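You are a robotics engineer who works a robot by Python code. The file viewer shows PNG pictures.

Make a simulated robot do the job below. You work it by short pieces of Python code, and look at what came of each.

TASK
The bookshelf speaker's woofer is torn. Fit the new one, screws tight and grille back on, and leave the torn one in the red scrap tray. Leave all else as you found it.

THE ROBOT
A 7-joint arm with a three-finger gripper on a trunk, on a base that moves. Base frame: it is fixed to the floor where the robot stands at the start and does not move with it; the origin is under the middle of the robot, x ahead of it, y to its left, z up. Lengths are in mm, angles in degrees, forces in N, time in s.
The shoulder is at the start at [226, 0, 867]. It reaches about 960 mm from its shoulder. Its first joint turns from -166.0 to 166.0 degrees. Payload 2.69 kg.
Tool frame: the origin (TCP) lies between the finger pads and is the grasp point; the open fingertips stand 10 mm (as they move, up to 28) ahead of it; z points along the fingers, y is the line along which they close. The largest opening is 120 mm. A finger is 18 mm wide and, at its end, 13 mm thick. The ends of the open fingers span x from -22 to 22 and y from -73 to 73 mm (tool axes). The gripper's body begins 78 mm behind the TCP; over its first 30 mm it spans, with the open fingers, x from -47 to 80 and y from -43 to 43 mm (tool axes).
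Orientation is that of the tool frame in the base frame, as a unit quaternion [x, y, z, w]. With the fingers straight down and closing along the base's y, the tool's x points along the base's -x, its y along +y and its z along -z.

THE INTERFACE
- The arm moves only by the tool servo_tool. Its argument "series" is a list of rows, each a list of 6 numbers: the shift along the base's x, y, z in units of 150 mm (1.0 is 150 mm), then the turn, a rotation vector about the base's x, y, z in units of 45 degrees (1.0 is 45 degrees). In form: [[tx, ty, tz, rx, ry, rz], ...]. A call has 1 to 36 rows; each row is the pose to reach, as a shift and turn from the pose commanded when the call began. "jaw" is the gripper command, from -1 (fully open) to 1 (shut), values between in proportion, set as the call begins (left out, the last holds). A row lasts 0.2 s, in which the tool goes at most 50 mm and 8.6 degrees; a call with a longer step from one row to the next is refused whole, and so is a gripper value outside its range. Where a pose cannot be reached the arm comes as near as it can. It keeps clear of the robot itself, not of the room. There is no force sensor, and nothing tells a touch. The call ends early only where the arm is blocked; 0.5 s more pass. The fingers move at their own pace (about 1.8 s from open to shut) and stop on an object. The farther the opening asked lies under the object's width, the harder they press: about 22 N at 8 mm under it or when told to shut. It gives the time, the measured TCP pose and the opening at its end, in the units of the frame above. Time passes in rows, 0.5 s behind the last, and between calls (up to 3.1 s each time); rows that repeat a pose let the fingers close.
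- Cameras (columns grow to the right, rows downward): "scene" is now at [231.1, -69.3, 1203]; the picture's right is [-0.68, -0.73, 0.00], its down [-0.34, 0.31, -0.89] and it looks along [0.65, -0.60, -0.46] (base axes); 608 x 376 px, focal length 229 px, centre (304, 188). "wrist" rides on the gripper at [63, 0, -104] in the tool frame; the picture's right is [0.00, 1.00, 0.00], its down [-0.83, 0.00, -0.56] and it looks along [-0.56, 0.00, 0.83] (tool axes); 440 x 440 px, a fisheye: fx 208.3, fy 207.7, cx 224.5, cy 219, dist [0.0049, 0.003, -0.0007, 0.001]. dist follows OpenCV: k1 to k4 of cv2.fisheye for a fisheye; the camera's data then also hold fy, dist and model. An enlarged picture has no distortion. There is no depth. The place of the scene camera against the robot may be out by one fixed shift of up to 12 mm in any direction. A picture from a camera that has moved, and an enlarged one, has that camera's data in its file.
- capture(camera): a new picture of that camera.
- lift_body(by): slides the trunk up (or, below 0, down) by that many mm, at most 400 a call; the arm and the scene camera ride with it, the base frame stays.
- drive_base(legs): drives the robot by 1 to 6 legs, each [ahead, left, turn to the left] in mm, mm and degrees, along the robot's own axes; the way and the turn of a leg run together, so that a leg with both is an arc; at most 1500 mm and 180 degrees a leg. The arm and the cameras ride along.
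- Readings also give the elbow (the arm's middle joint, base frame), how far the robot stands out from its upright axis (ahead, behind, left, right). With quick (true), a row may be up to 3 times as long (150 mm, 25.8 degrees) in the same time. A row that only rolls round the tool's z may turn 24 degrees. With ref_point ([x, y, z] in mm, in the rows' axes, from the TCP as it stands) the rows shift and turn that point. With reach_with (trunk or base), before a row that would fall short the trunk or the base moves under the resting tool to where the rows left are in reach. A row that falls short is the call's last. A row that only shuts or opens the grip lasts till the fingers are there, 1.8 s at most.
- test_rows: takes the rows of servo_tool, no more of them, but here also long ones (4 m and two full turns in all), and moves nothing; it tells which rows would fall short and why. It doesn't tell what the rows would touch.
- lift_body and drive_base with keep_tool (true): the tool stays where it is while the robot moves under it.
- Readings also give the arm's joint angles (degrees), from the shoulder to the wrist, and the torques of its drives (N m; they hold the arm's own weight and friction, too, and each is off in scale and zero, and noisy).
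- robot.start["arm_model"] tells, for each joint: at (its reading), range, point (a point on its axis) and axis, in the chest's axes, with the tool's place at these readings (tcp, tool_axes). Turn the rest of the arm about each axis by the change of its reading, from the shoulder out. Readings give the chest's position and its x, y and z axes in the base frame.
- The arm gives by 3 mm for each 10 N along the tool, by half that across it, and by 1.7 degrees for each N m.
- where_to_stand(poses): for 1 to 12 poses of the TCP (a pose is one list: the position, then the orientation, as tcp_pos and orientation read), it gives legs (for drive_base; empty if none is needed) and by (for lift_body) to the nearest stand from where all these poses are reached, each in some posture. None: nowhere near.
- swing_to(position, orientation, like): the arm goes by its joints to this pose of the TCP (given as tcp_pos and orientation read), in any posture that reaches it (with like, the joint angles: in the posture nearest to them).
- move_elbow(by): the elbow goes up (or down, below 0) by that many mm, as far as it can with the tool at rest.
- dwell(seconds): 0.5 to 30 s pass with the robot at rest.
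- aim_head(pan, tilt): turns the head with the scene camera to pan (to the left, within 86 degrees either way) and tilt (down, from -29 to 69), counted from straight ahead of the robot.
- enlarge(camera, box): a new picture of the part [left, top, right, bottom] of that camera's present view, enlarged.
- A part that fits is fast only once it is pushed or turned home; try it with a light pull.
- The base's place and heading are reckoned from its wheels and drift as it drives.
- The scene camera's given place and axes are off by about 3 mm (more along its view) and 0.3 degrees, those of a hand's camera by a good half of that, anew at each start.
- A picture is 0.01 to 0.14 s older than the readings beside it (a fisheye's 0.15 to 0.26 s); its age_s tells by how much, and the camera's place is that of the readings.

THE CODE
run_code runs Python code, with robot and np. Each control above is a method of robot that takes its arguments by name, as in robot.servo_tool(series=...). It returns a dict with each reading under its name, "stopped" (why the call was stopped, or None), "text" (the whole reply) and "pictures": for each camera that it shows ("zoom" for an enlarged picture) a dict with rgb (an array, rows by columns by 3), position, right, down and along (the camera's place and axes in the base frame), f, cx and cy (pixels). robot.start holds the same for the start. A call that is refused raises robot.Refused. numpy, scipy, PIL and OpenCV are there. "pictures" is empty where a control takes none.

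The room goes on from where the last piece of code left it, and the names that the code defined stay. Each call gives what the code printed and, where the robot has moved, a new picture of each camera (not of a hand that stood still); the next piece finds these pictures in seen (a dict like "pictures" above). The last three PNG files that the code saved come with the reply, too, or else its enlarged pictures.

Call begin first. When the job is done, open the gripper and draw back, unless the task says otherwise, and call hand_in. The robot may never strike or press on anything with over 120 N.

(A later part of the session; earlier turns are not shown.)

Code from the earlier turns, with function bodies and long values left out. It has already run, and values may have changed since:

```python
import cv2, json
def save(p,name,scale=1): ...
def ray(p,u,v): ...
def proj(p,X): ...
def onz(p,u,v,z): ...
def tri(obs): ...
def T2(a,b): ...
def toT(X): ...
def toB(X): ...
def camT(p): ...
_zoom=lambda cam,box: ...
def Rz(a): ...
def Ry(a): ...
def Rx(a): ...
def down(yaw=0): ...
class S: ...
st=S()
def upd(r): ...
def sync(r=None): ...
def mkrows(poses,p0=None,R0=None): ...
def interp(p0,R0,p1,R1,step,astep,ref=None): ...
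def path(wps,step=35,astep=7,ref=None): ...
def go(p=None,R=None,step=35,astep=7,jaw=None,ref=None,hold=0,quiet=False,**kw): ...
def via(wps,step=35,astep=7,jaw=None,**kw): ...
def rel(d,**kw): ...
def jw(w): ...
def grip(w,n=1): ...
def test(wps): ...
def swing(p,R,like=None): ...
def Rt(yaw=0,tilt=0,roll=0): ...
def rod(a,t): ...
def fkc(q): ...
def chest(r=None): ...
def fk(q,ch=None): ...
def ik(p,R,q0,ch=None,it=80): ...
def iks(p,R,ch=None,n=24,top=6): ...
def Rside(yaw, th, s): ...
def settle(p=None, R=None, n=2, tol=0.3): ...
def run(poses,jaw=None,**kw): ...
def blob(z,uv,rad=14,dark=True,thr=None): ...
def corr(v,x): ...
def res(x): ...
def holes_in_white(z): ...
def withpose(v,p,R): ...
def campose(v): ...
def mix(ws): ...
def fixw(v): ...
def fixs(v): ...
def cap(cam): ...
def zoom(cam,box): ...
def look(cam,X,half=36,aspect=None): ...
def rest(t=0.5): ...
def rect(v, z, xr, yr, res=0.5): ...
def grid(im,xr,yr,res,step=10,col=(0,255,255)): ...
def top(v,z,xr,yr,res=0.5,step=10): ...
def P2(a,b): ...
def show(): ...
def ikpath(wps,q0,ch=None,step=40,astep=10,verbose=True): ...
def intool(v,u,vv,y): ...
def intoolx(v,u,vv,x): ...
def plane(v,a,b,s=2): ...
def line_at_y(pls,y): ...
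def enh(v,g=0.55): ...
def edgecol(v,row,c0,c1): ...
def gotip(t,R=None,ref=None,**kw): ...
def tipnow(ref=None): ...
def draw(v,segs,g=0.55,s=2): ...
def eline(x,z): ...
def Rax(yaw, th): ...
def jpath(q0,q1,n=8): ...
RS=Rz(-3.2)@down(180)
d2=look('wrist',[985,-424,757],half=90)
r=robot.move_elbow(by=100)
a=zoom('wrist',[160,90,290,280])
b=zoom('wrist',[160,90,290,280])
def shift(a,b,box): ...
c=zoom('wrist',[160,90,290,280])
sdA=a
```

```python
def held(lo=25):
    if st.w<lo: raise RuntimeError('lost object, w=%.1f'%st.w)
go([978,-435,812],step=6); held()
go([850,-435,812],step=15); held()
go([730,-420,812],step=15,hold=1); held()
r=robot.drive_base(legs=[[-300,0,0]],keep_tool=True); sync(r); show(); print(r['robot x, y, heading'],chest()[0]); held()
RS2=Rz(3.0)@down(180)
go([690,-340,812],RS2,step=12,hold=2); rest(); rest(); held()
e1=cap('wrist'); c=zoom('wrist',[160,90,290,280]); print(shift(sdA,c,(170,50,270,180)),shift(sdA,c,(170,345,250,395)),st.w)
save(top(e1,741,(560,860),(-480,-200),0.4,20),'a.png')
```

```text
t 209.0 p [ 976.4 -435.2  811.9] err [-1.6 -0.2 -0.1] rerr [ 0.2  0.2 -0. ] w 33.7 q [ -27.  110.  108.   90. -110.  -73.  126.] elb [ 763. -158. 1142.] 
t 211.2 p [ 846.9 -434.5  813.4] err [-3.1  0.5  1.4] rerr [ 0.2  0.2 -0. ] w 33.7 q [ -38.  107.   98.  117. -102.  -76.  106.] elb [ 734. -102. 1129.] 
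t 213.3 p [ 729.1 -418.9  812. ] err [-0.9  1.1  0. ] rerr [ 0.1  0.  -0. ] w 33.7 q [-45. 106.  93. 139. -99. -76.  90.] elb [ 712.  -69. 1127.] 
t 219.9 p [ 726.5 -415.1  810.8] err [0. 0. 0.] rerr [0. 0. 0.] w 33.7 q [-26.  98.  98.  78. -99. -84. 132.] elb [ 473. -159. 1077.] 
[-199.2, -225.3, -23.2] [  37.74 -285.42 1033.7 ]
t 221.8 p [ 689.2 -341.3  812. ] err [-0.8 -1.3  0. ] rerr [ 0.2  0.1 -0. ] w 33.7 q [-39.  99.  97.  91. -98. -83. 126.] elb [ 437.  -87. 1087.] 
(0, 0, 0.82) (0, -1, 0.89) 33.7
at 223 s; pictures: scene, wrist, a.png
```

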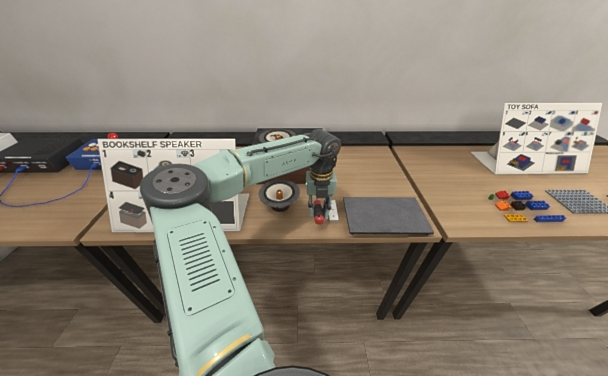

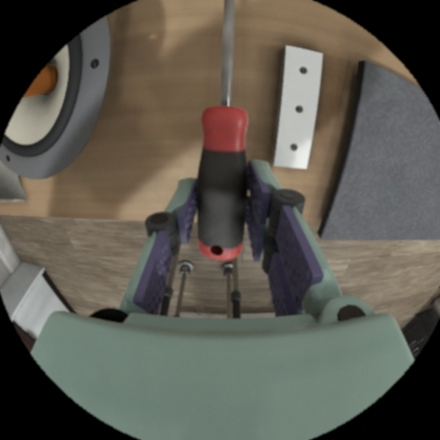

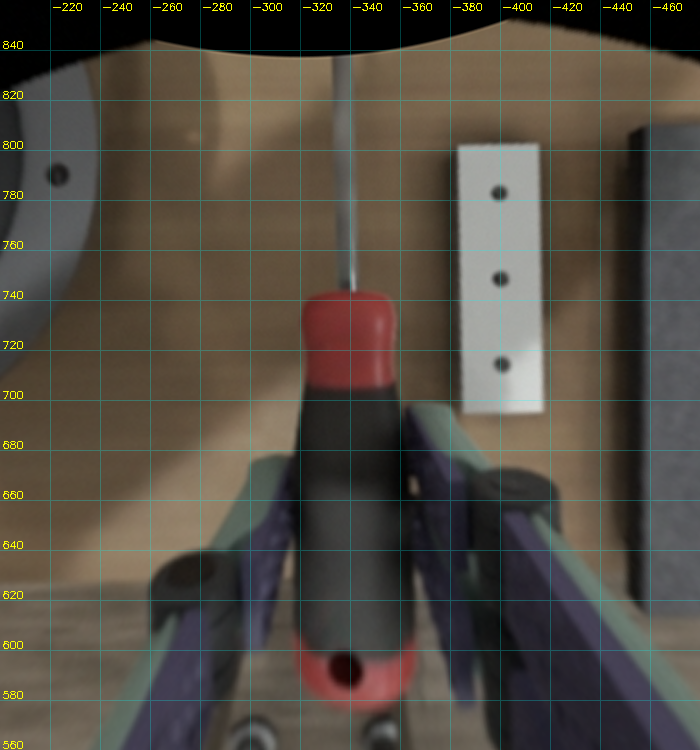

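```python
RS2=Rz(2.5)@down(180)
go([637.5,-338,790],RS2,step=8,hold=1); held()
go([637.5,-338,772],step=3,hold=1); rest(); print(st.tau); show()
go([637.5,-338,770.3],step=2,hold=1); rest(); print(st.tau); show()
a=zoom('wrist',[160,90,290,280])
grip(38,3); rest(1); b=zoom('wrist',[160,90,290,280]); print(shift(a,b,(170,50,270,180)),shift(a,b,(170,345,250,395)),st.w)
save(np.hstack([enh(a),enh(b)]),'a.png',2)
```

```text
t 224.9 p [ 637.9 -339.2  791.1] err [ 0.4 -1.2  1.1] rerr [ 0.2 -0.1  0.1] w 33.7 q [-44.  99.  98. 103. -97. -80. 120.] elb [ 417.  -58. 1085.] 
t 226.4 p [ 637.7 -339.4  771.3] err [ 0.2 -1.4 -0.7] rerr [ 0.2 -0.1  0. ] w 33.7 q [-44.  97. 100. 103. -95. -79. 120.] elb [ 418.  -61. 1075.] 
[ 0.54 19.35 -9.88 -0.76 -0.03  0.05 -0.03]
t 226.9 p [ 637.6 -339.5  771.5] err [ 0.1 -1.5 -0.5] rerr [ 0.2 -0.1  0. ] w 33.7 q [-44.  97. 100. 103. -95. -79. 120.] elb [ 418.  -61. 1075.] 
t 227.4 p [ 637.3 -339.   771.2] err [-0.2 -1.   0.9] rerr [ 0.2 -0.1  0. ] w 33.7 q [-44.  97. 100. 103. -95. -79. 120.] elb [ 418.  -62. 1075.] 
[ 0.21 18.68 -9.16 -0.5  -0.15 -0.16 -0.04]
t 227.9 p [ 637.2 -338.9  771.1] err [-0.3 -0.9  0.8] rerr [ 0.1 -0.1  0. ] w 33.7 q [-44.  97. 100. 103. -94. -79. 120.] elb [ 419.  -57. 1074.] 
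t 228.9 p [ 637.2 -338.8  771.1] err [-0.3 -0.8  0.8] rerr [ 0.1 -0.1  0. ] w 38.4 q [-44.  97. 100. 103. -94. -79. 120.] elb [ 419.  -57. 1074.] 
(0, 0, 0.99) (0, 0, 0.99) 38.4
at 230 s; pictures: scene, wrist, a.png
```

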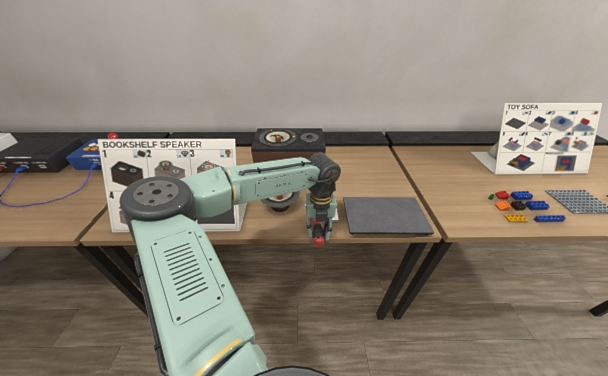

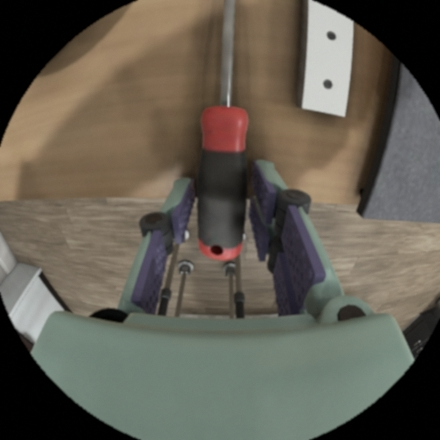

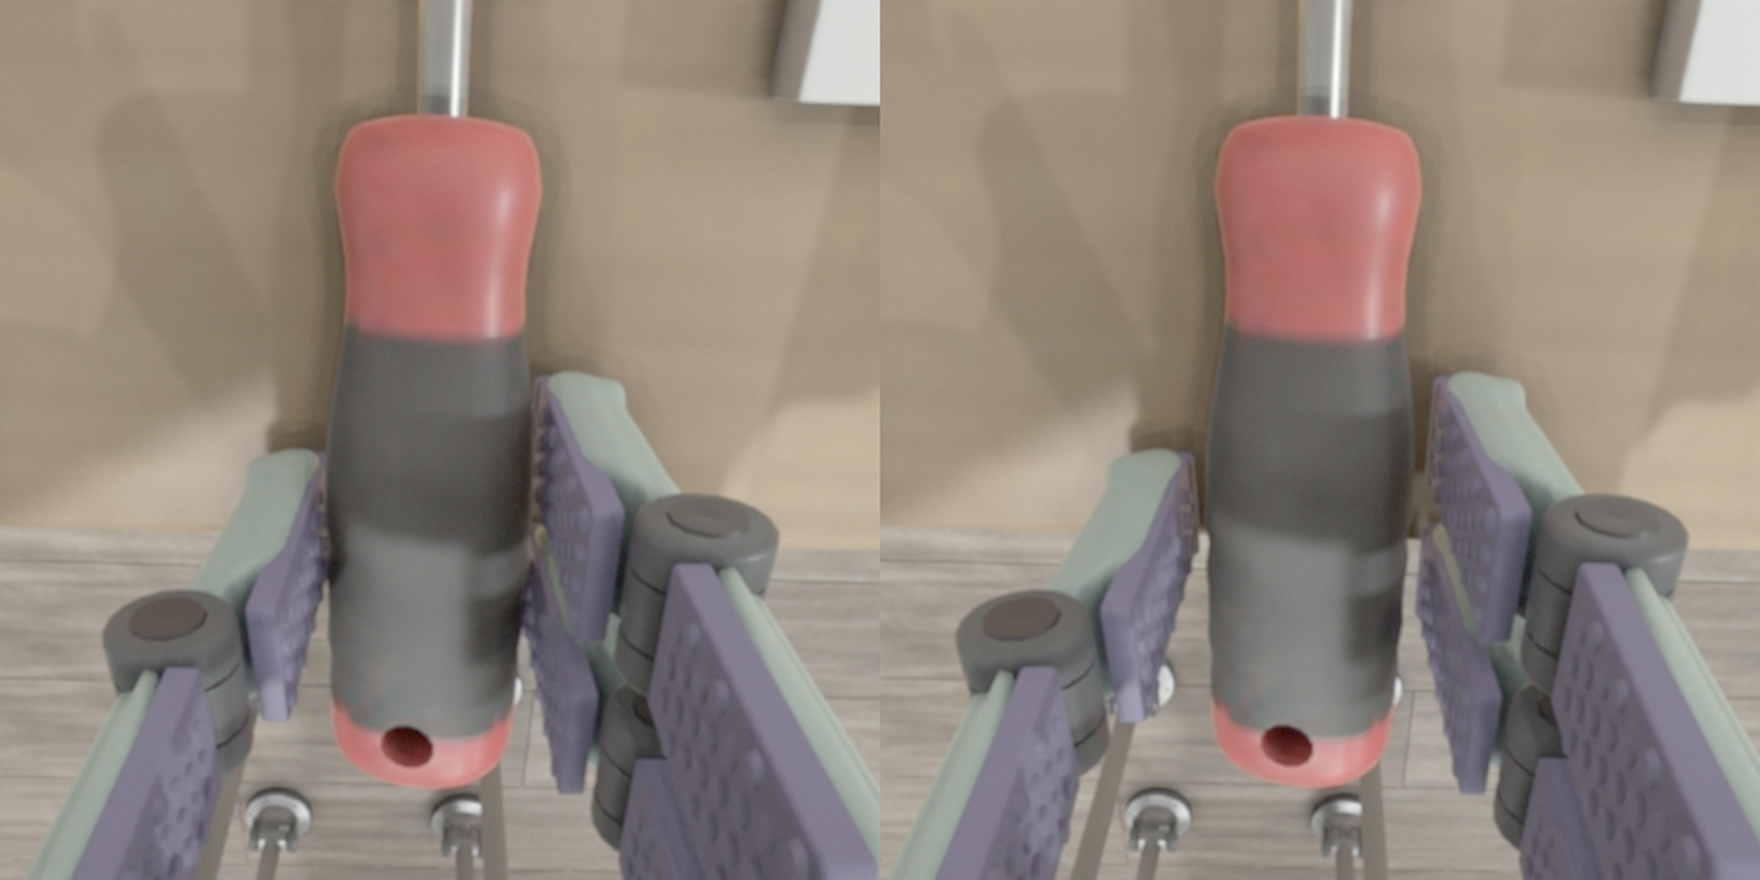

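```python
grip(56,2); rel([0,0,60],step=10)
go([680,-338,880],down(180),hold=2); rest(); rest(); p1=look('wrist',[690,-338,755],half=115)
go([690,-450,830],Rz(90)@down(0),hold=2,jaw=-1); rest(); rest(); p2=look('wrist',[690,-338,755],half=115)
save(np.hstack([enh(p1,0.8),enh(p2,0.8)]),'a.png',2)
```

```text
t 230.9 p [ 637.2 -338.8  771.1] err [-0.3 -0.8  0.8] rerr [ 0.1 -0.1  0. ] w 56.5 q [-44.  97. 100. 103. -94. -79. 120.] elb [ 419.  -57. 1074.] 
t 232.7 p [ 638.1 -340.3  832.2] err [ 0.6 -2.3  1.9] rerr [ 0.1 -0.1  0. ] w 56.5 q [ -45.  102.   95.  103. -100.  -83.  121.] elb [ 411.  -61. 1105.] 
t 233.6 p [ 680.6 -337.6  880.6] err [0.6 0.4 0.6] rerr [ 0.1  0.1 -0. ] w 56.5 q [ -41.  104.   92.   92. -104.  -88.  130.] elb [ 428.  -82. 1117.] 
NOTE ['out of reach, approached as far as the arm can: row 8 (row 8: joint 7 at its end (1 is at the shoulder); short by 8.0 mm and 6.0 degrees)']
STOPPED None
t 236.9 p [ 684.7 -400.1  854.1] err [0. 0. 0.] rerr [0. 0. 0.] w 119.9 q [-32.  91.  82.  89. -91. -98. 172.] elb [ 459. -123. 1041.] 
Traceback (most recent call last):
  File "code55", line 4, in <module>
    go([690,-450,830],Rz(90)@down(0),hold=2,jaw=-1); rest(); rest(); p2=look('wrist',[690,-338,755],half=115)
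    ~~^^^^^^^^^^^^^^^^^^^^^^^^^^^^^^^^^^^^^^^^^^^^^
  File "code9", line 56, in go
    r=run(ps,jaw,**kw)
  File "code15", line 17, in run
    print('STOPPED',r['stopped']); st.cp=st.p.copy(); st.cR=st.R.copy(); show(); raise RuntimeError('stopped')
                                                                                 ^^^^^^^^^^^^^^^^^^^^^^^^^^^^^
RuntimeError: stopped
at 237 s; pictures: scene, wrist, 351_zoom.png
```

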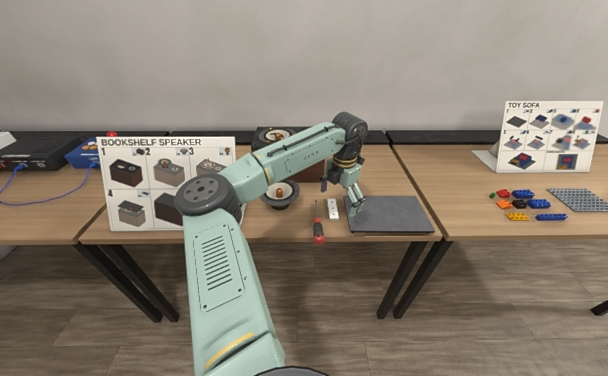

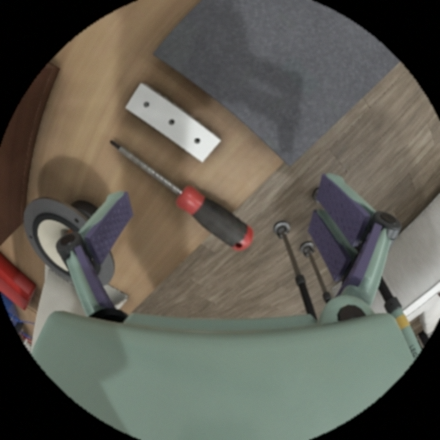

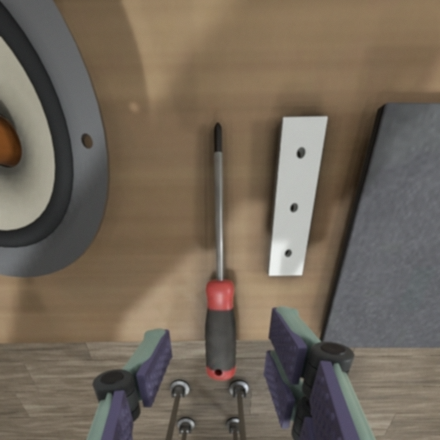

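```python
rest(); rest(); p2=look('wrist',[700,-338,755],half=85); p1b=p1
save(np.hstack([enh(p1,0.8),enh(p2,0.8)]),'a.png',2)
```

```text
at 238 s; pictures: scene, wrist, a.png
```

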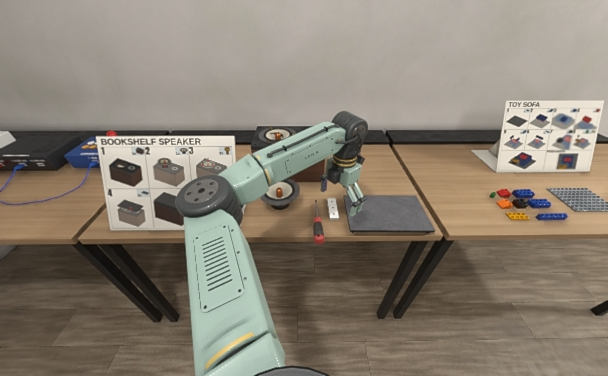

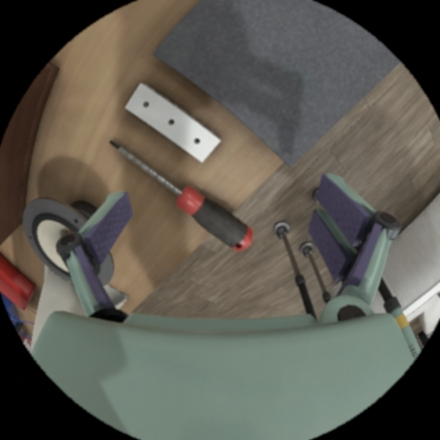

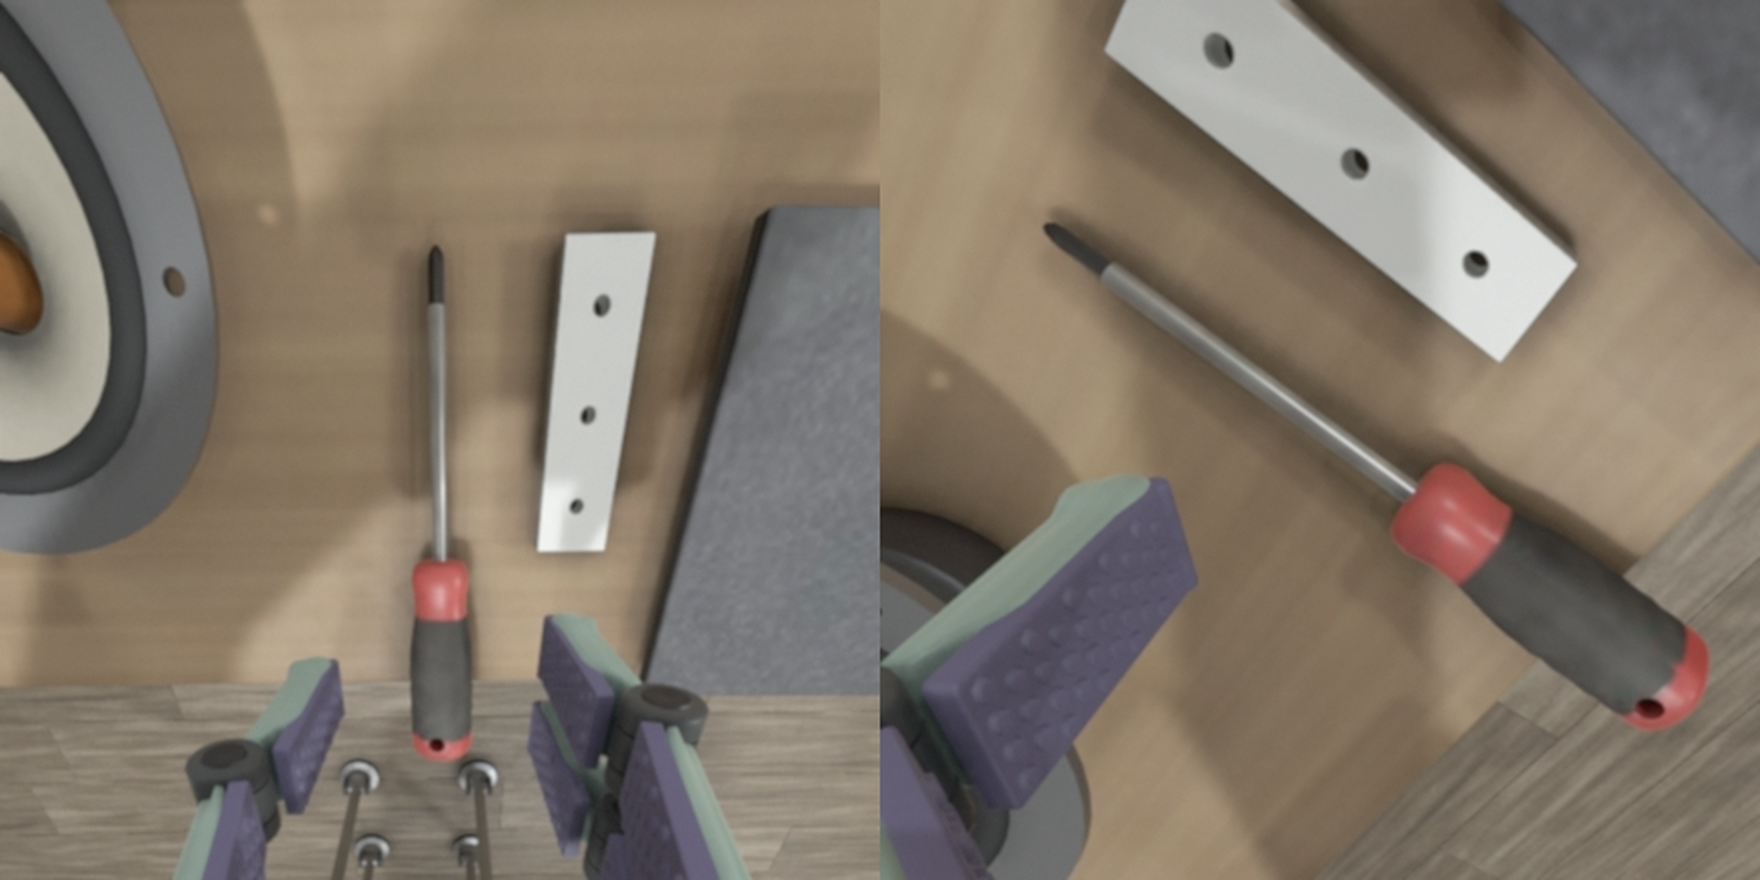

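```python
def P2(a,b): return tri([(p1,a[0]/2,a[1]/2),(p2,(b[0]-880)/2,b[1]/2)])
for n,a,b in [('tip',(435.5,246),(1046,226)),('dark',(436.5,304),(1109,270)),('root',(441,562),(1416,494)),('hole',(437,745),(1651,708)),('b1',(602,305),(1218,50)),('b2',(588,414),(1355,163)),('b3',(576,506),(1476,264))]: print(n,*P2(a,b))
c,C=chest()
for dz in (0,-150):
  print(dz); iks([595,-338,757],Rax(0,2),(c+[0,0,dz],C),n=20,top=6)
```

```text
tip [ 796.92 -335.61  745.87] [0.23 0.23]
dark [ 781.76 -335.93  745.97] [0.32 0.32]
root [ 692.97 -337.98  751.66] [0.16 0.16]
hole [ 605.41 -336.23  771.4 ] [0.17 0.17]
b1 [ 780.9  -395.31  752.5 ] [0.15 0.15]
b2 [ 748.84 -395.94  752.  ] [0.31 0.31]
b3 [ 716.31 -396.43  751.96] [0.24 0.24]
0
  q [  82.  -42.  -41.  134. -126.   54.  -78.] margin 13 elbow [129. -61. 743.]
  q [  58.  -32.  -30.  134. -128.   39.  -63.] margin 13 elbow [  66. -136.  705.]
  q [  18.  -26.   -3.  134. -142.   25.  -37.] margin 13 elbow [  19. -244.  688.]
  q [-67. -51.  45. 134. -50. -37. -96.] margin 13 elbow [  58. -537.  781.]
  q [ 94. -51. -45. 134.  53. -64.  94.] margin 13 elbow [182. -24. 780.]
  q [-67. -51.  45. 134. 129.  37.  84.] margin 13 elbow [  59. -538.  782.]
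-150
at 238 s; pictures: none, as the robot has not moved
```

```python
RA=Rax(1.3,3.2)
for d in [(0,0,0),(-100,0,0),(-150,0,0),(-150,0,-100),(-200,0,-50)]:
    ch=(c+d,C); print(d)
    ikpath([([597,-340,757],RA),([530,-340,760],RA),([560,-340,900],RA),([600,-340,960],Rax(0,45)),([600,-340,1000],Rax(0,90))],[-70,65,110,125,30,-60,100],ch)
```

```text
(0, 0, 0)
   [ 597. -340.  757.] [-80.  54. 133. 134.  51. -70.  92.] e0.000 m13 [211. -18. 794.]
   [ 530. -340.  760.] [-78.  60. 145. 141.  57. -82.  87.] e0.000 m2 [218.   4. 824.]
   [ 560. -340.  900.] [-78.  56. 119. 147.  33. -82. 111.] e0.260 m-1 [228.  -7. 813.]
   [ 600. -340.  960.] [-58.  91.  71. 139. -61. -93. 103.] e0.000 m-1 [ 356.    4. 1044.]
   [ 600. -340. 1000.] [ -48.  109.   74.  102. -112. -101.  121.] e0.000 m14 [ 390.  -57. 1152.]
(-100, 0, 0)
   [ 597. -340.  757.] [-70.  50. 116. 121.  42. -61.  94.] e0.000 m26 [160. -46. 784.]
   [ 530. -340.  760.] [-79.  50. 127. 130.  47. -65.  95.] e0.000 m17 [115. -31. 780.]
   [ 560. -340.  900.] [-69.  50. 101. 140.  23. -72. 116.] e0.000 m7 [168. -43. 791.]
   [ 600. -340.  960.] [-50.  84.  70. 122. -53. -92. 117.] e0.000 m7 [ 295.  -31. 1000.]
   [ 600. -340. 1000.] [ -36.  109.   81.   79. -107. -102.  134.] e0.000 m13 [ 332. -113. 1148.]
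(-150, 0, 0)
   [ 597. -340.  757.] [-62.  51. 109. 113.  39. -58.  93.] e0.000 m34 [142. -59. 790.]
   [ 530. -340.  760.] [-73.  48. 119. 124.  43. -61.  96.] e0.000 m23 [ 91. -47. 774.]
   [ 560. -340.  900.] [-63.  52.  95. 131.  20. -68. 114.] e0.000 m16 [148. -50. 802.]
   [ 600. -340.  960.] [-46.  83.  70. 112. -51. -89. 122.] e0.000 m16 [262. -50. 995.]
   [ 600. -340. 1000.] [ -28.  108.   84.   64. -104. -103.  142.] e0.000 m12 [ 304. -153. 1144.]
(-150, 0, -100)
   [ 597. -340.  757.] [-59.  59. 100. 122.  24. -65. 101.] e0.000 m25 [172. -40. 735.]
   [ 530. -340.  760.] [-67.  55. 107. 134.  28. -70. 105.] e0.000 m13 [129. -30. 712.]
   [ 560. -340.  900.] [-55.  63.  80. 135.   5. -78. 117.] e0.000 m12 [200. -39. 768.]
   [ 600. -340.  960.] [-44.  95.  64. 106. -63. -91. 124.] e0.000 m15 [266. -58. 975.]
   [ 600. -340. 1000.] [ -21.  117.   85.   47. -107. -112.  149.] e0.000 m3 [ 298. -201. 1093.]
(-200, 0, -50)
   [ 597. -340.  757.] [-55.  56.  99. 109.  29. -58.  96.] e0.000 m38 [136. -63. 771.]
   [ 530. -340.  760.] [-64.  52. 106. 121.  32. -62. 100.] e0.000 m26 [ 89. -49. 748.]
   [ 560. -340.  900.] [-54.  61.  85. 125.  11. -69. 113.] e0.000 m22 [150. -48. 804.]
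   [ 600. -340.  960.] [-40.  89.  67.  99. -56. -86. 128.] e0.000 m24 [233. -75. 985.]
   [ 600. -340. 1000.] [ -12.  111.   87.   31.  -99. -110.  159.] e0.000 m5 [ 273. -251. 1109.]
at 238 s; pictures: none, as the robot has not moved
```

```python
go([660,-380,980],down(180),jaw=jw(56))
r=robot.drive_base(legs=[[-150,0,0]]); sync(r); show(); print(r['robot x, y, heading'],chest()[0])
q,e,m,el=ik([510,-340,830],RA,[-70,50,112,128,35,-65,103]); print(q,e,m,el); jpath(st.q,q,5)
swing([510,-340,830],RA,like=q); rest(); rest()
p3=look('wrist',[650,-340,755],half=70); save(draw(p3,[(np.array([592,-340.3,757.3]),np.array([796.9,-335.6,745.9]),(0,255,0))],g=0.8),'a.png')
```

```text
t 240.0 p [ 660.5 -382.7  979.8] err [ 0.5 -2.7 -0.2] rerr [-0.1 -0.   0.4] w 56.4 q [ -35.  103.   76.   89. -103. -104.  123.] elb [ 443. -112. 1122.] 
t 241.6 p [ 510.8 -383.2  981. ] err [0. 0. 0.] rerr [0. 0. 0.] w 56.4 q [ -35.  103.   76.   89. -103. -104.  123.] elb [ 295. -111. 1120.] 
[-330.1, -167.0, -23.3] [-111.88 -286.14 1029.6 ]
[-73.89  49.96 113.87 133.81  34.68 -66.11 105.53] 5.59520706198683e-06 13.18818597403515 [ 92.24 -38.33 787.16]
   tcp [ 510. -384.  980.] z [ 0. -0. -1.] elb [ 292. -111. 1119.] wr [ 510. -383. 1216.]
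   tcp [ 565. -296.  866.] z [ 0.2  0.2 -1. ] elb [ 274.  -65. 1048.] wr [ 508. -339. 1091.]
   tcp [ 585. -245.  787.] z [ 0.5  0.3 -0.8] elb [240. -32. 977.] wr [ 471. -310.  983.]
   tcp [ 580. -245.  749.] z [ 0.7  0.3 -0.6] elb [194. -14. 908.] wr [ 411. -304.  902.]
   tcp [ 555. -286.  762.] z [ 0.9  0.1 -0.4] elb [143. -17. 844.] wr [ 342. -319.  855.]
   tcp [ 510. -340.  830.] z [ 1.   0.  -0.1] elb [ 92. -38. 787.] wr [ 275. -345.  843.]
t 245.9 p [ 509.2 -340.2  829.1] err [-0.8 -0.2 -0.9] rerr [0.2 0.2 0. ] w 56.4 q [-64.  68. 117. 134.  31. -77.  88.] elb [160.  -5. 883.]
at 247 s; pictures: scene, wrist, a.png
```

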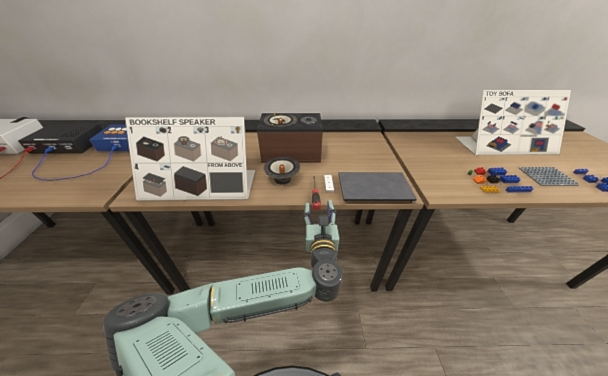

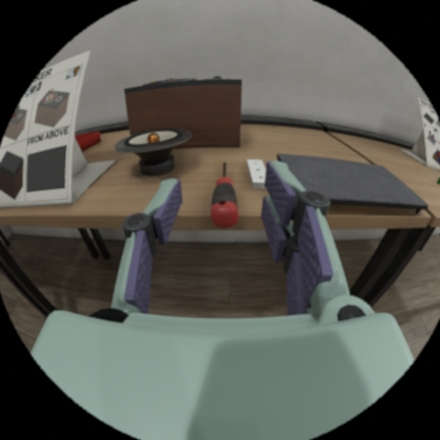

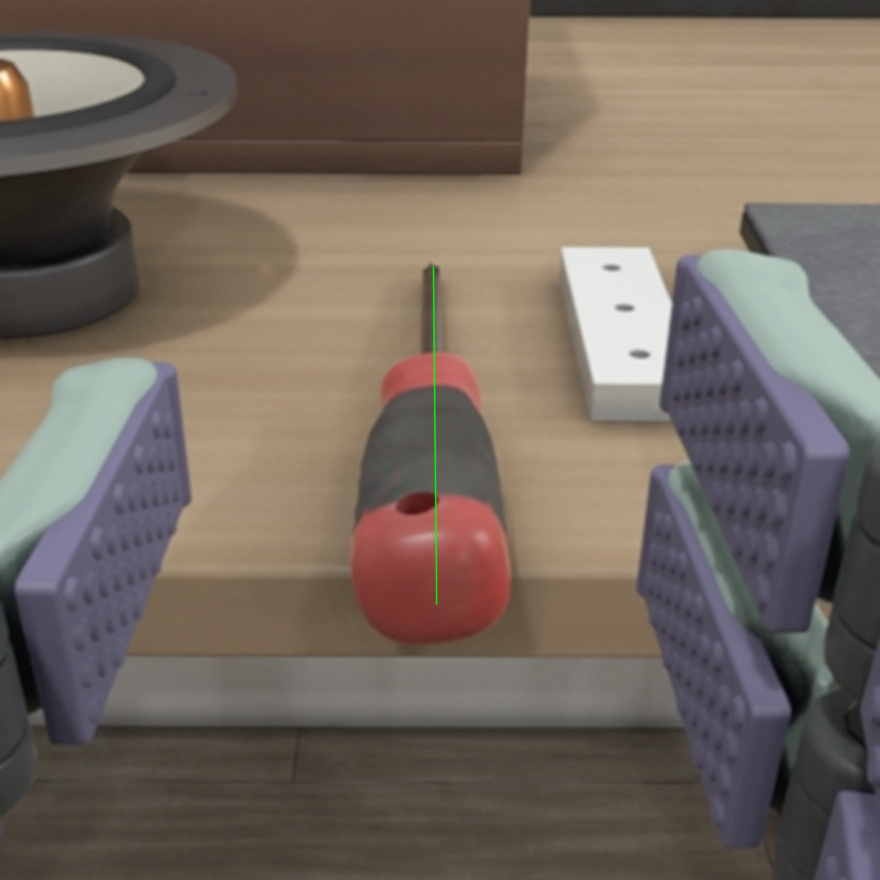

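```python
go([545,-340.5,760],RA,step=12,hold=2); rest(); rest()
p4=look('wrist',[650,-340,755],half=70); save(draw(p4,[(np.array([592,-340.3,757.3]),np.array([796.9,-335.6,745.9]),(0,255,0)),(np.array([627.5,-300,741]),np.array([628,-380,741]),(255,0,0))],g=0.8),'a.png')
```

```text
t 248.8 p [ 545.5 -341.4  760.1] err [ 0.5 -0.9  0.1] rerr [0.1 0.1 0.1] w 56.4 q [-60.  64. 121. 121.  38. -72.  81.] elb [169. -26. 859.]
at 250 s; pictures: scene, wrist, a.png
```

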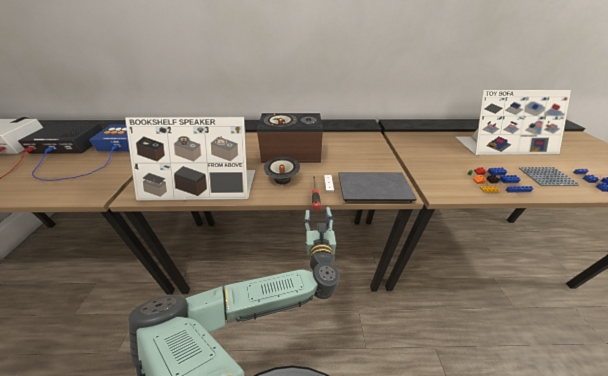

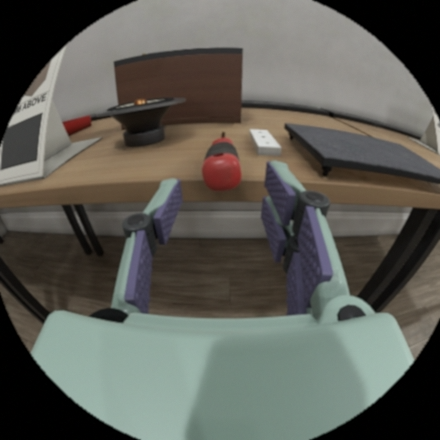

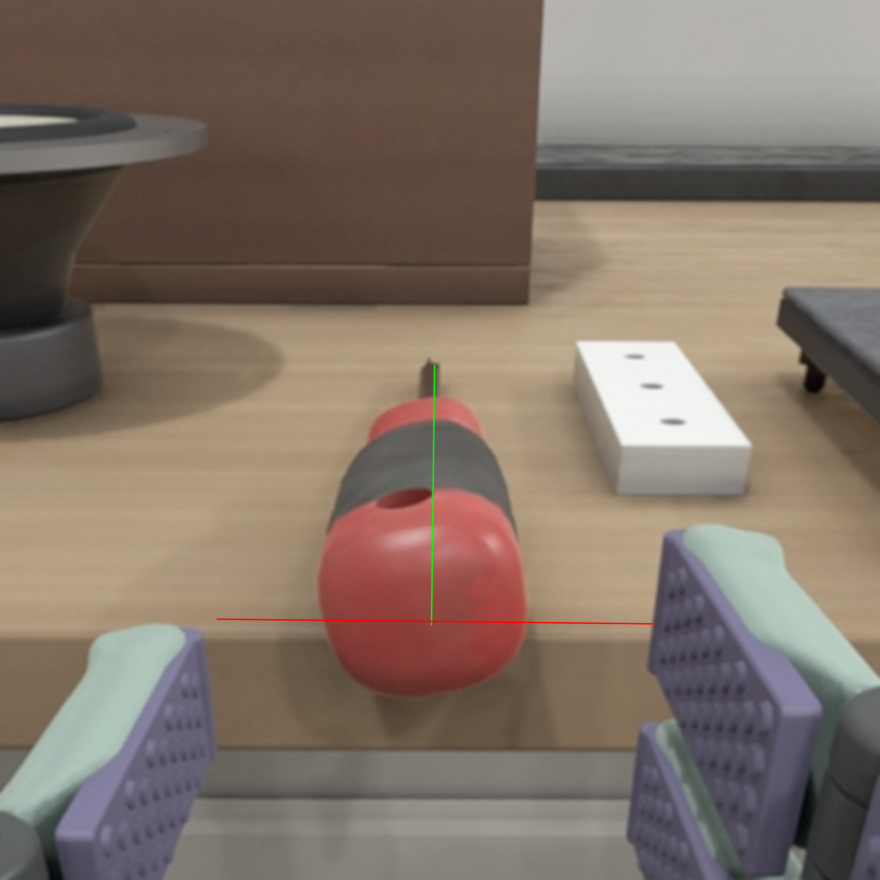

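```python
def P2(a,b): return tri([(p3,a[0]/2,a[1]/2),(p4,b[0]/2,b[1]/2)])
for n,a,b in [('hole',(418,503),(404,498)),('tip',(431,264),(430,359)),('b3',(640,354),(672,422)),('b1',(611,268),(634,356)),('blk bottom',(592,419),(617,493)),('blk top',(594,385),(620,446))]: print(n,*P2(a,b))
print('edge top',line_at_y([plane(p3,(200,574),(600,579)),plane(p4,(230,638),(630,639))],-340))
print('edge bot',line_at_y([plane(p3,(200,656),(600,657)),plane(p4,(230,749),(630,748))],-340))
```

```text
hole [ 607.47 -336.13  770.65] [0.27 0.27]
tip [ 791.27 -334.93  748.57] [0.29 0.29]
b3 [ 718.31 -395.91  751.26] [0.32 0.32]
b1 [ 779.5  -393.92  752.54] [0.16 0.16]
blk bottom [ 700.58 -381.74  739.83] [0.27 0.27]
blk top [ 698.34 -381.03  751.4 ] [0.32 0.32]
edge top [ 628.84 -340.    736.85]
edge bot [ 628.63 -340.    712.98]
at 250 s; pictures: none, as the robot has not moved
```

```python
RA=Rax(1.3,3.0)
go([580,-339.7,757.5],RA,step=8,jaw=jw(48),hold=1)
go([600,-339.3,756.5],step=4,hold=2); rest(); show(); print(st.tau); a=zoom('wrist',[160,110,290,240]); print(a['tp'])
grip(0,1); rest(); show(); print(st.tau); b=zoom('wrist',[160,110,290,240])
AXG=(st.cp.copy(),st.cR.copy())
save(np.hstack([enh(a,.8),enh(b,.8)]),'a.png',2)
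```

```text
t 251.3 p [ 579.1 -338.5  755.7] err [-0.9  1.2 -1.8] rerr [ 0.1 -0.1  0. ] w 48.3 q [-58.  64. 118. 115.  37. -68.  79.] elb [185. -36. 858.] 
t 253.0 p [ 598.6 -340.2  755.4] err [-1.4 -0.9 -1.1] rerr [ 0.2 -0.1 -0.1] w 48.3 q [-56.  64. 116. 112.  36. -67.  79.] elb [194. -40. 861.] 
t 253.5 p [ 598.8 -340.1  755.4] err [-1.2 -0.8 -1.1] rerr [ 0.2 -0.1  0.1] w 48.3 q [-56.  64. 116. 112.  36. -66.  79.] elb [194. -40. 861.] 
[ 0.28 14.67 -8.76  4.95  1.58 -0.34 -0.04]
[ 598.34 -338.81  755.54]
t 254.5 p [ 598.8 -340.1  755.4] err [-1.2 -0.8 -1.1] rerr [ 0.1 -0.2  0. ] w 32.7 q [-56.  64. 116. 112.  36. -66.  79.] elb [194. -40. 861.] 
t 255.0 p [ 598.8 -340.1  755.4] err [-1.2 -0.8 -1.1] rerr [ 0.1 -0.2  0. ] w 32.7 q [-56.  64. 116. 112.  36. -66.  79.] elb [194. -40. 861.] 
[ 0.35 14.6  -8.54  4.69  1.53 -0.34 -0.04]
at 255 s; pictures: scene, wrist, a.png
```

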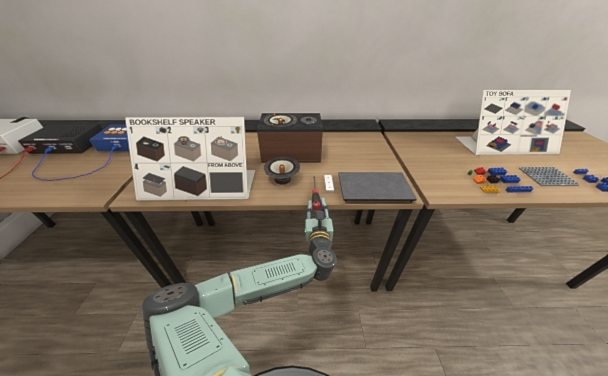

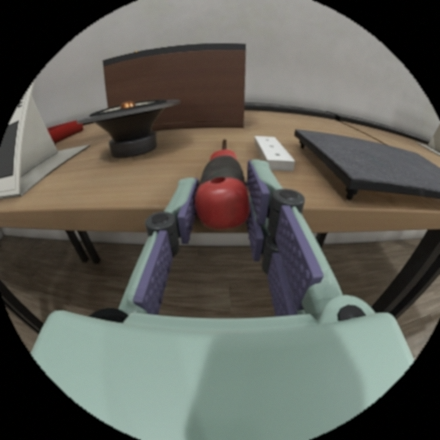

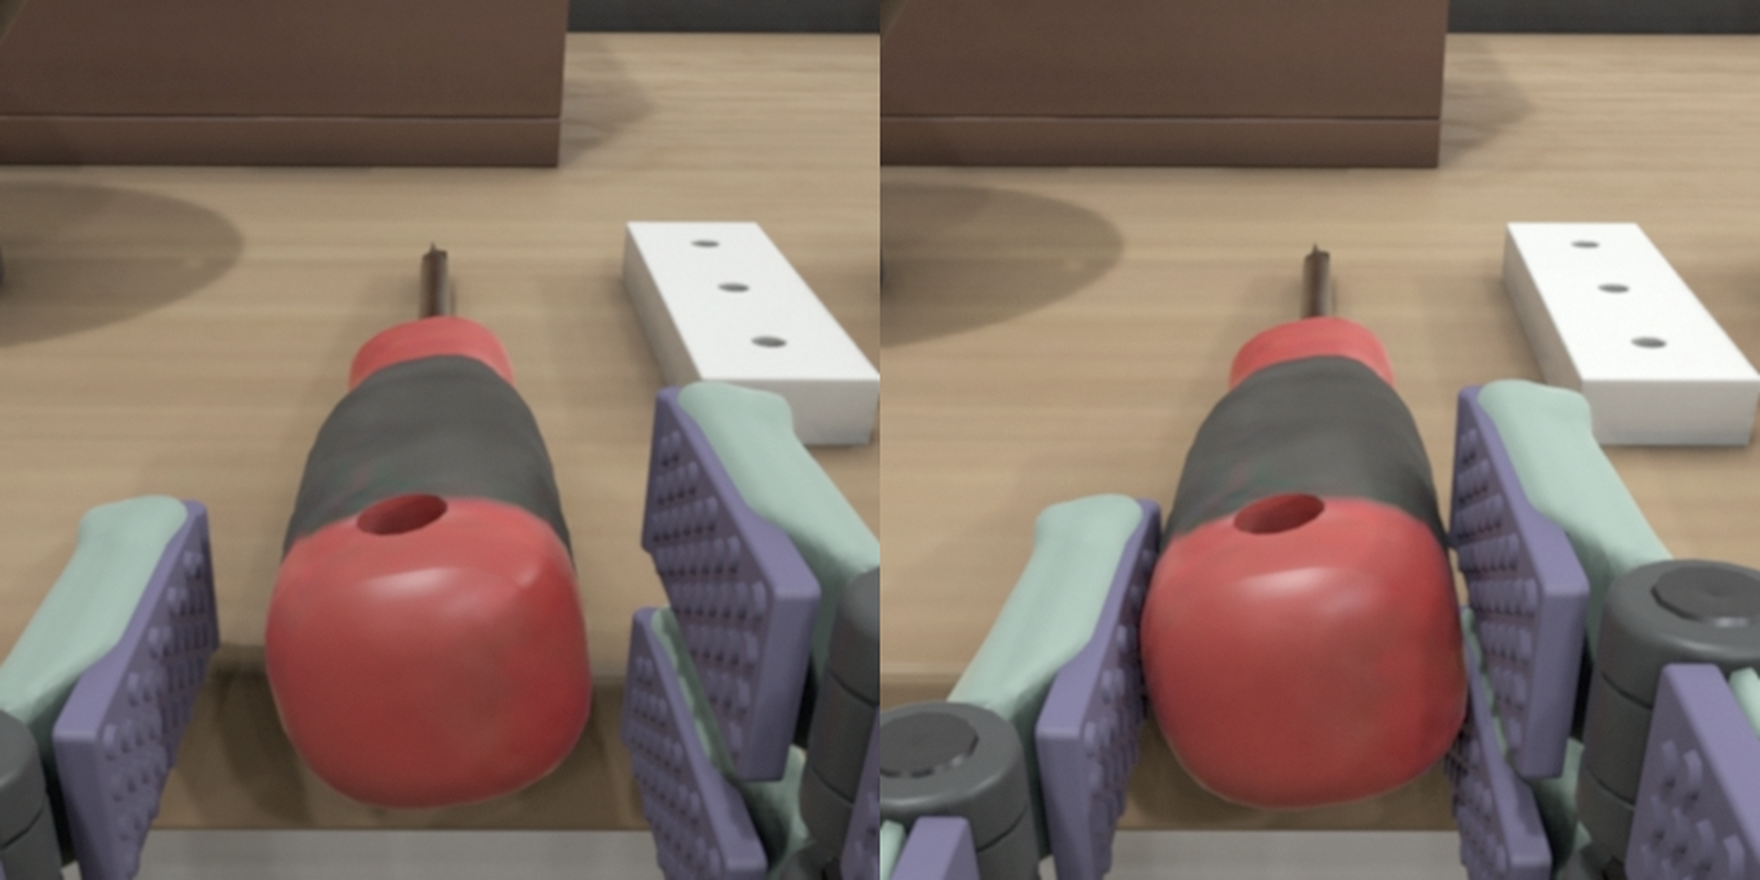

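```python
axA=b
rel([0,0,12],step=2,hold=1); rest(1); c=zoom('wrist',[160,110,290,240]); print(st.w,shift(axA,c,(205,115,232,165)),shift(axA,c,(160,235,260,280)))
rel([15,0,5],step=3,hold=1); rest(2); d=zoom('wrist',[160,110,290,240]); print(st.w,shift(axA,d,(205,115,232,165)),shift(axA,d,(160,235,260,280)))
save(np.hstack([enh(c,.8),enh(d,.8)]),'a.png',2)
```

```text
t 256.6 p [ 599.4 -339.6  767.4] err [-0.6 -0.3 -1.1] rerr [0.2 0.  0.1] w 32.7 q [-56.  65. 115. 113.  34. -67.  80.] elb [192. -37. 868.] 
32.7 (0, 1, 0.9) (0, 0, 1.0)
t 259.1 p [ 615.  -339.   772.3] err [-0.   0.3 -1.2] rerr [ 0.1 -0.   0. ] w 32.7 q [-54.  66. 113. 111.  33. -66.  80.] elb [199. -42. 868.] 
32.7 (76, 75, 0.75) (0, -1, 0.99)
at 261 s; pictures: scene, wrist, a.png
```

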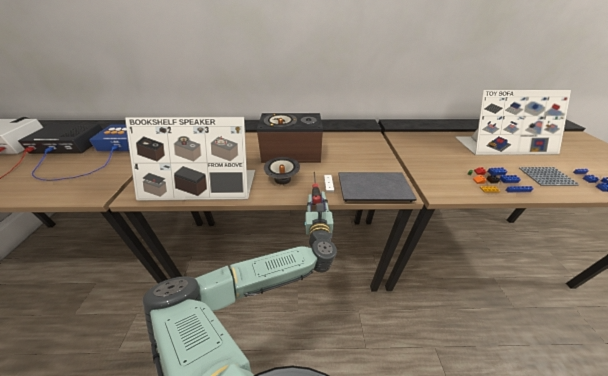

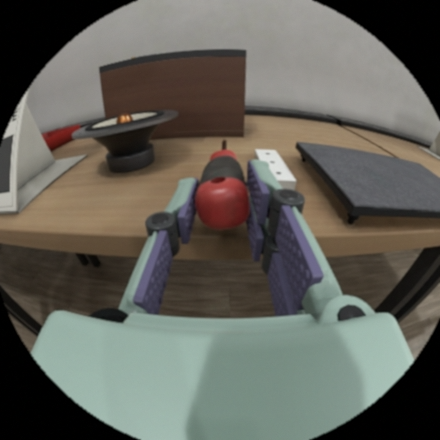

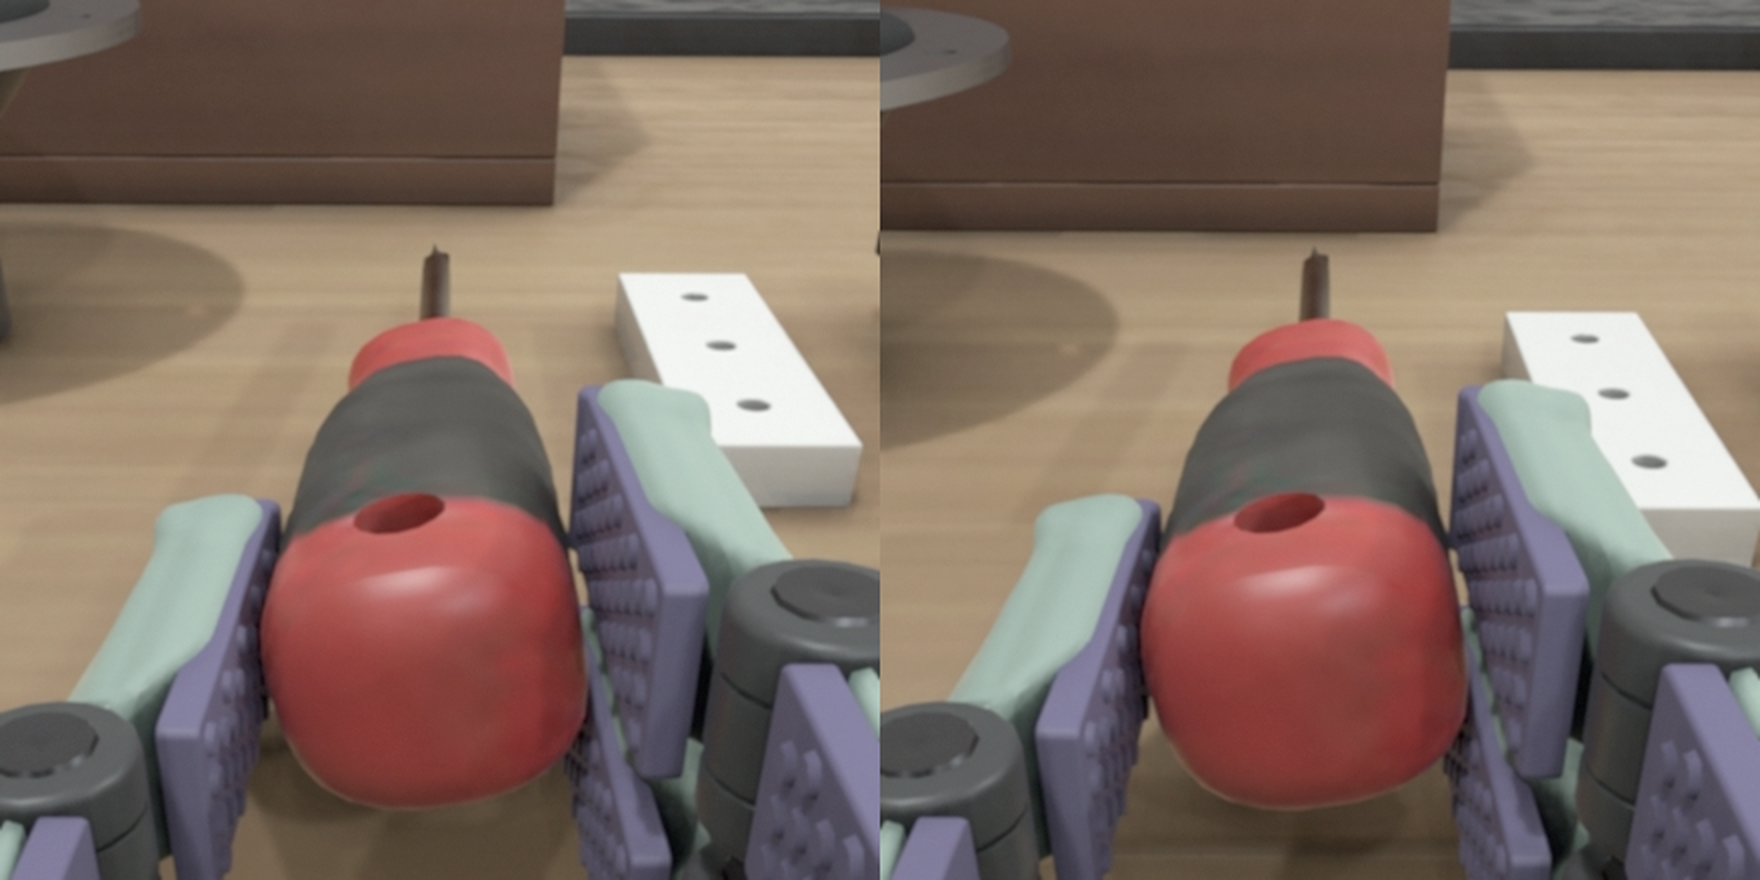

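```python
DT=np.array([0,0,198.])
def tipposes(wps,step=15,astep=4,ref=None):
    ref=DT if ref is None else ref
    return path([(np.array(t,float)-R@ref,R) for t,R in wps],step,astep,ref)
ps=tipposes([([790,-335,770],Rax(0,15)),([720,-335,770],Rax(0,50)),([700,-335,770],Rax(0,65))])
print(len(ps)); test(ps[::2][:36])
run(ps+[ps[-1]]); show(); held()
```

```text
17
every row is in reach
t 264.9 p [ 616.  -334.   948.6] err [-0.4  1.  -0.8] rerr [ 0.  -0.1  0.1] w 32.7 q [-42.  99.  79.  93. -80. -85. 128.] elb [ 275.  -76. 1093.]
at 265 s; pictures: scene, wrist
```

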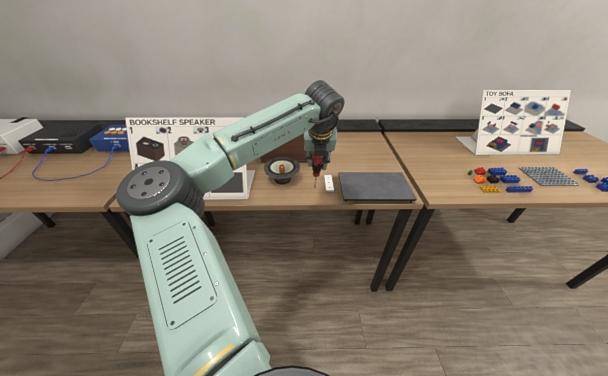

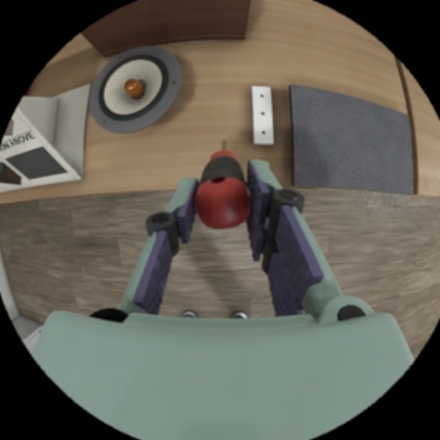

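```python
r=robot.drive_base(legs=[[220,0,0]],keep_tool=True); sync(r); show(); held()
ps=tipposes([([820,-345,775],down(180))]); run(ps+[ps[-1]]); show(); held()
r=robot.drive_base(legs=[[270,0,0]],keep_tool=True); sync(r); show(); held(); print(r['robot x, y, heading'],chest()[0],r['trunk travel left (down, up)'])
rest(); rest(); c=zoom('wrist',[160,110,290,240]); print(st.w,shift(axA,c,(160,235,260,280))); save(enh(c,.8),'a.png',2)
```

```text
t 269.8 p [ 612.9 -338.8  949.4] err [0. 0. 0.] rerr [0. 0. 0.] w 32.7 q [-60.  99.  69. 135. -87. -92. 104.] elb [ 411.    1. 1104.] 
t 273.2 p [ 818.  -346.4  971.8] err [-2.  -1.4 -1.2] rerr [ 0.  -0.1  0.2] w 32.7 q [ -29.  102.   79.   67.  -97. -104.  140.] elb [ 528. -148. 1112.] 
t 279.1 p [ 814.  -347.1  972.3] err [0. 0. 0.] rerr [0. 0. 0.] w 32.7 q [ -55.  100.   65.  126. -114. -103.  104.] elb [ 701.  -19. 1112.] 
[111.5, -362.7, -23.7] [ 370.1 -287.9 1033.1] [-611.0, 2.0]
32.7 (0, -1, 0.97)
at 280 s; pictures: scene, wrist, a.png
```

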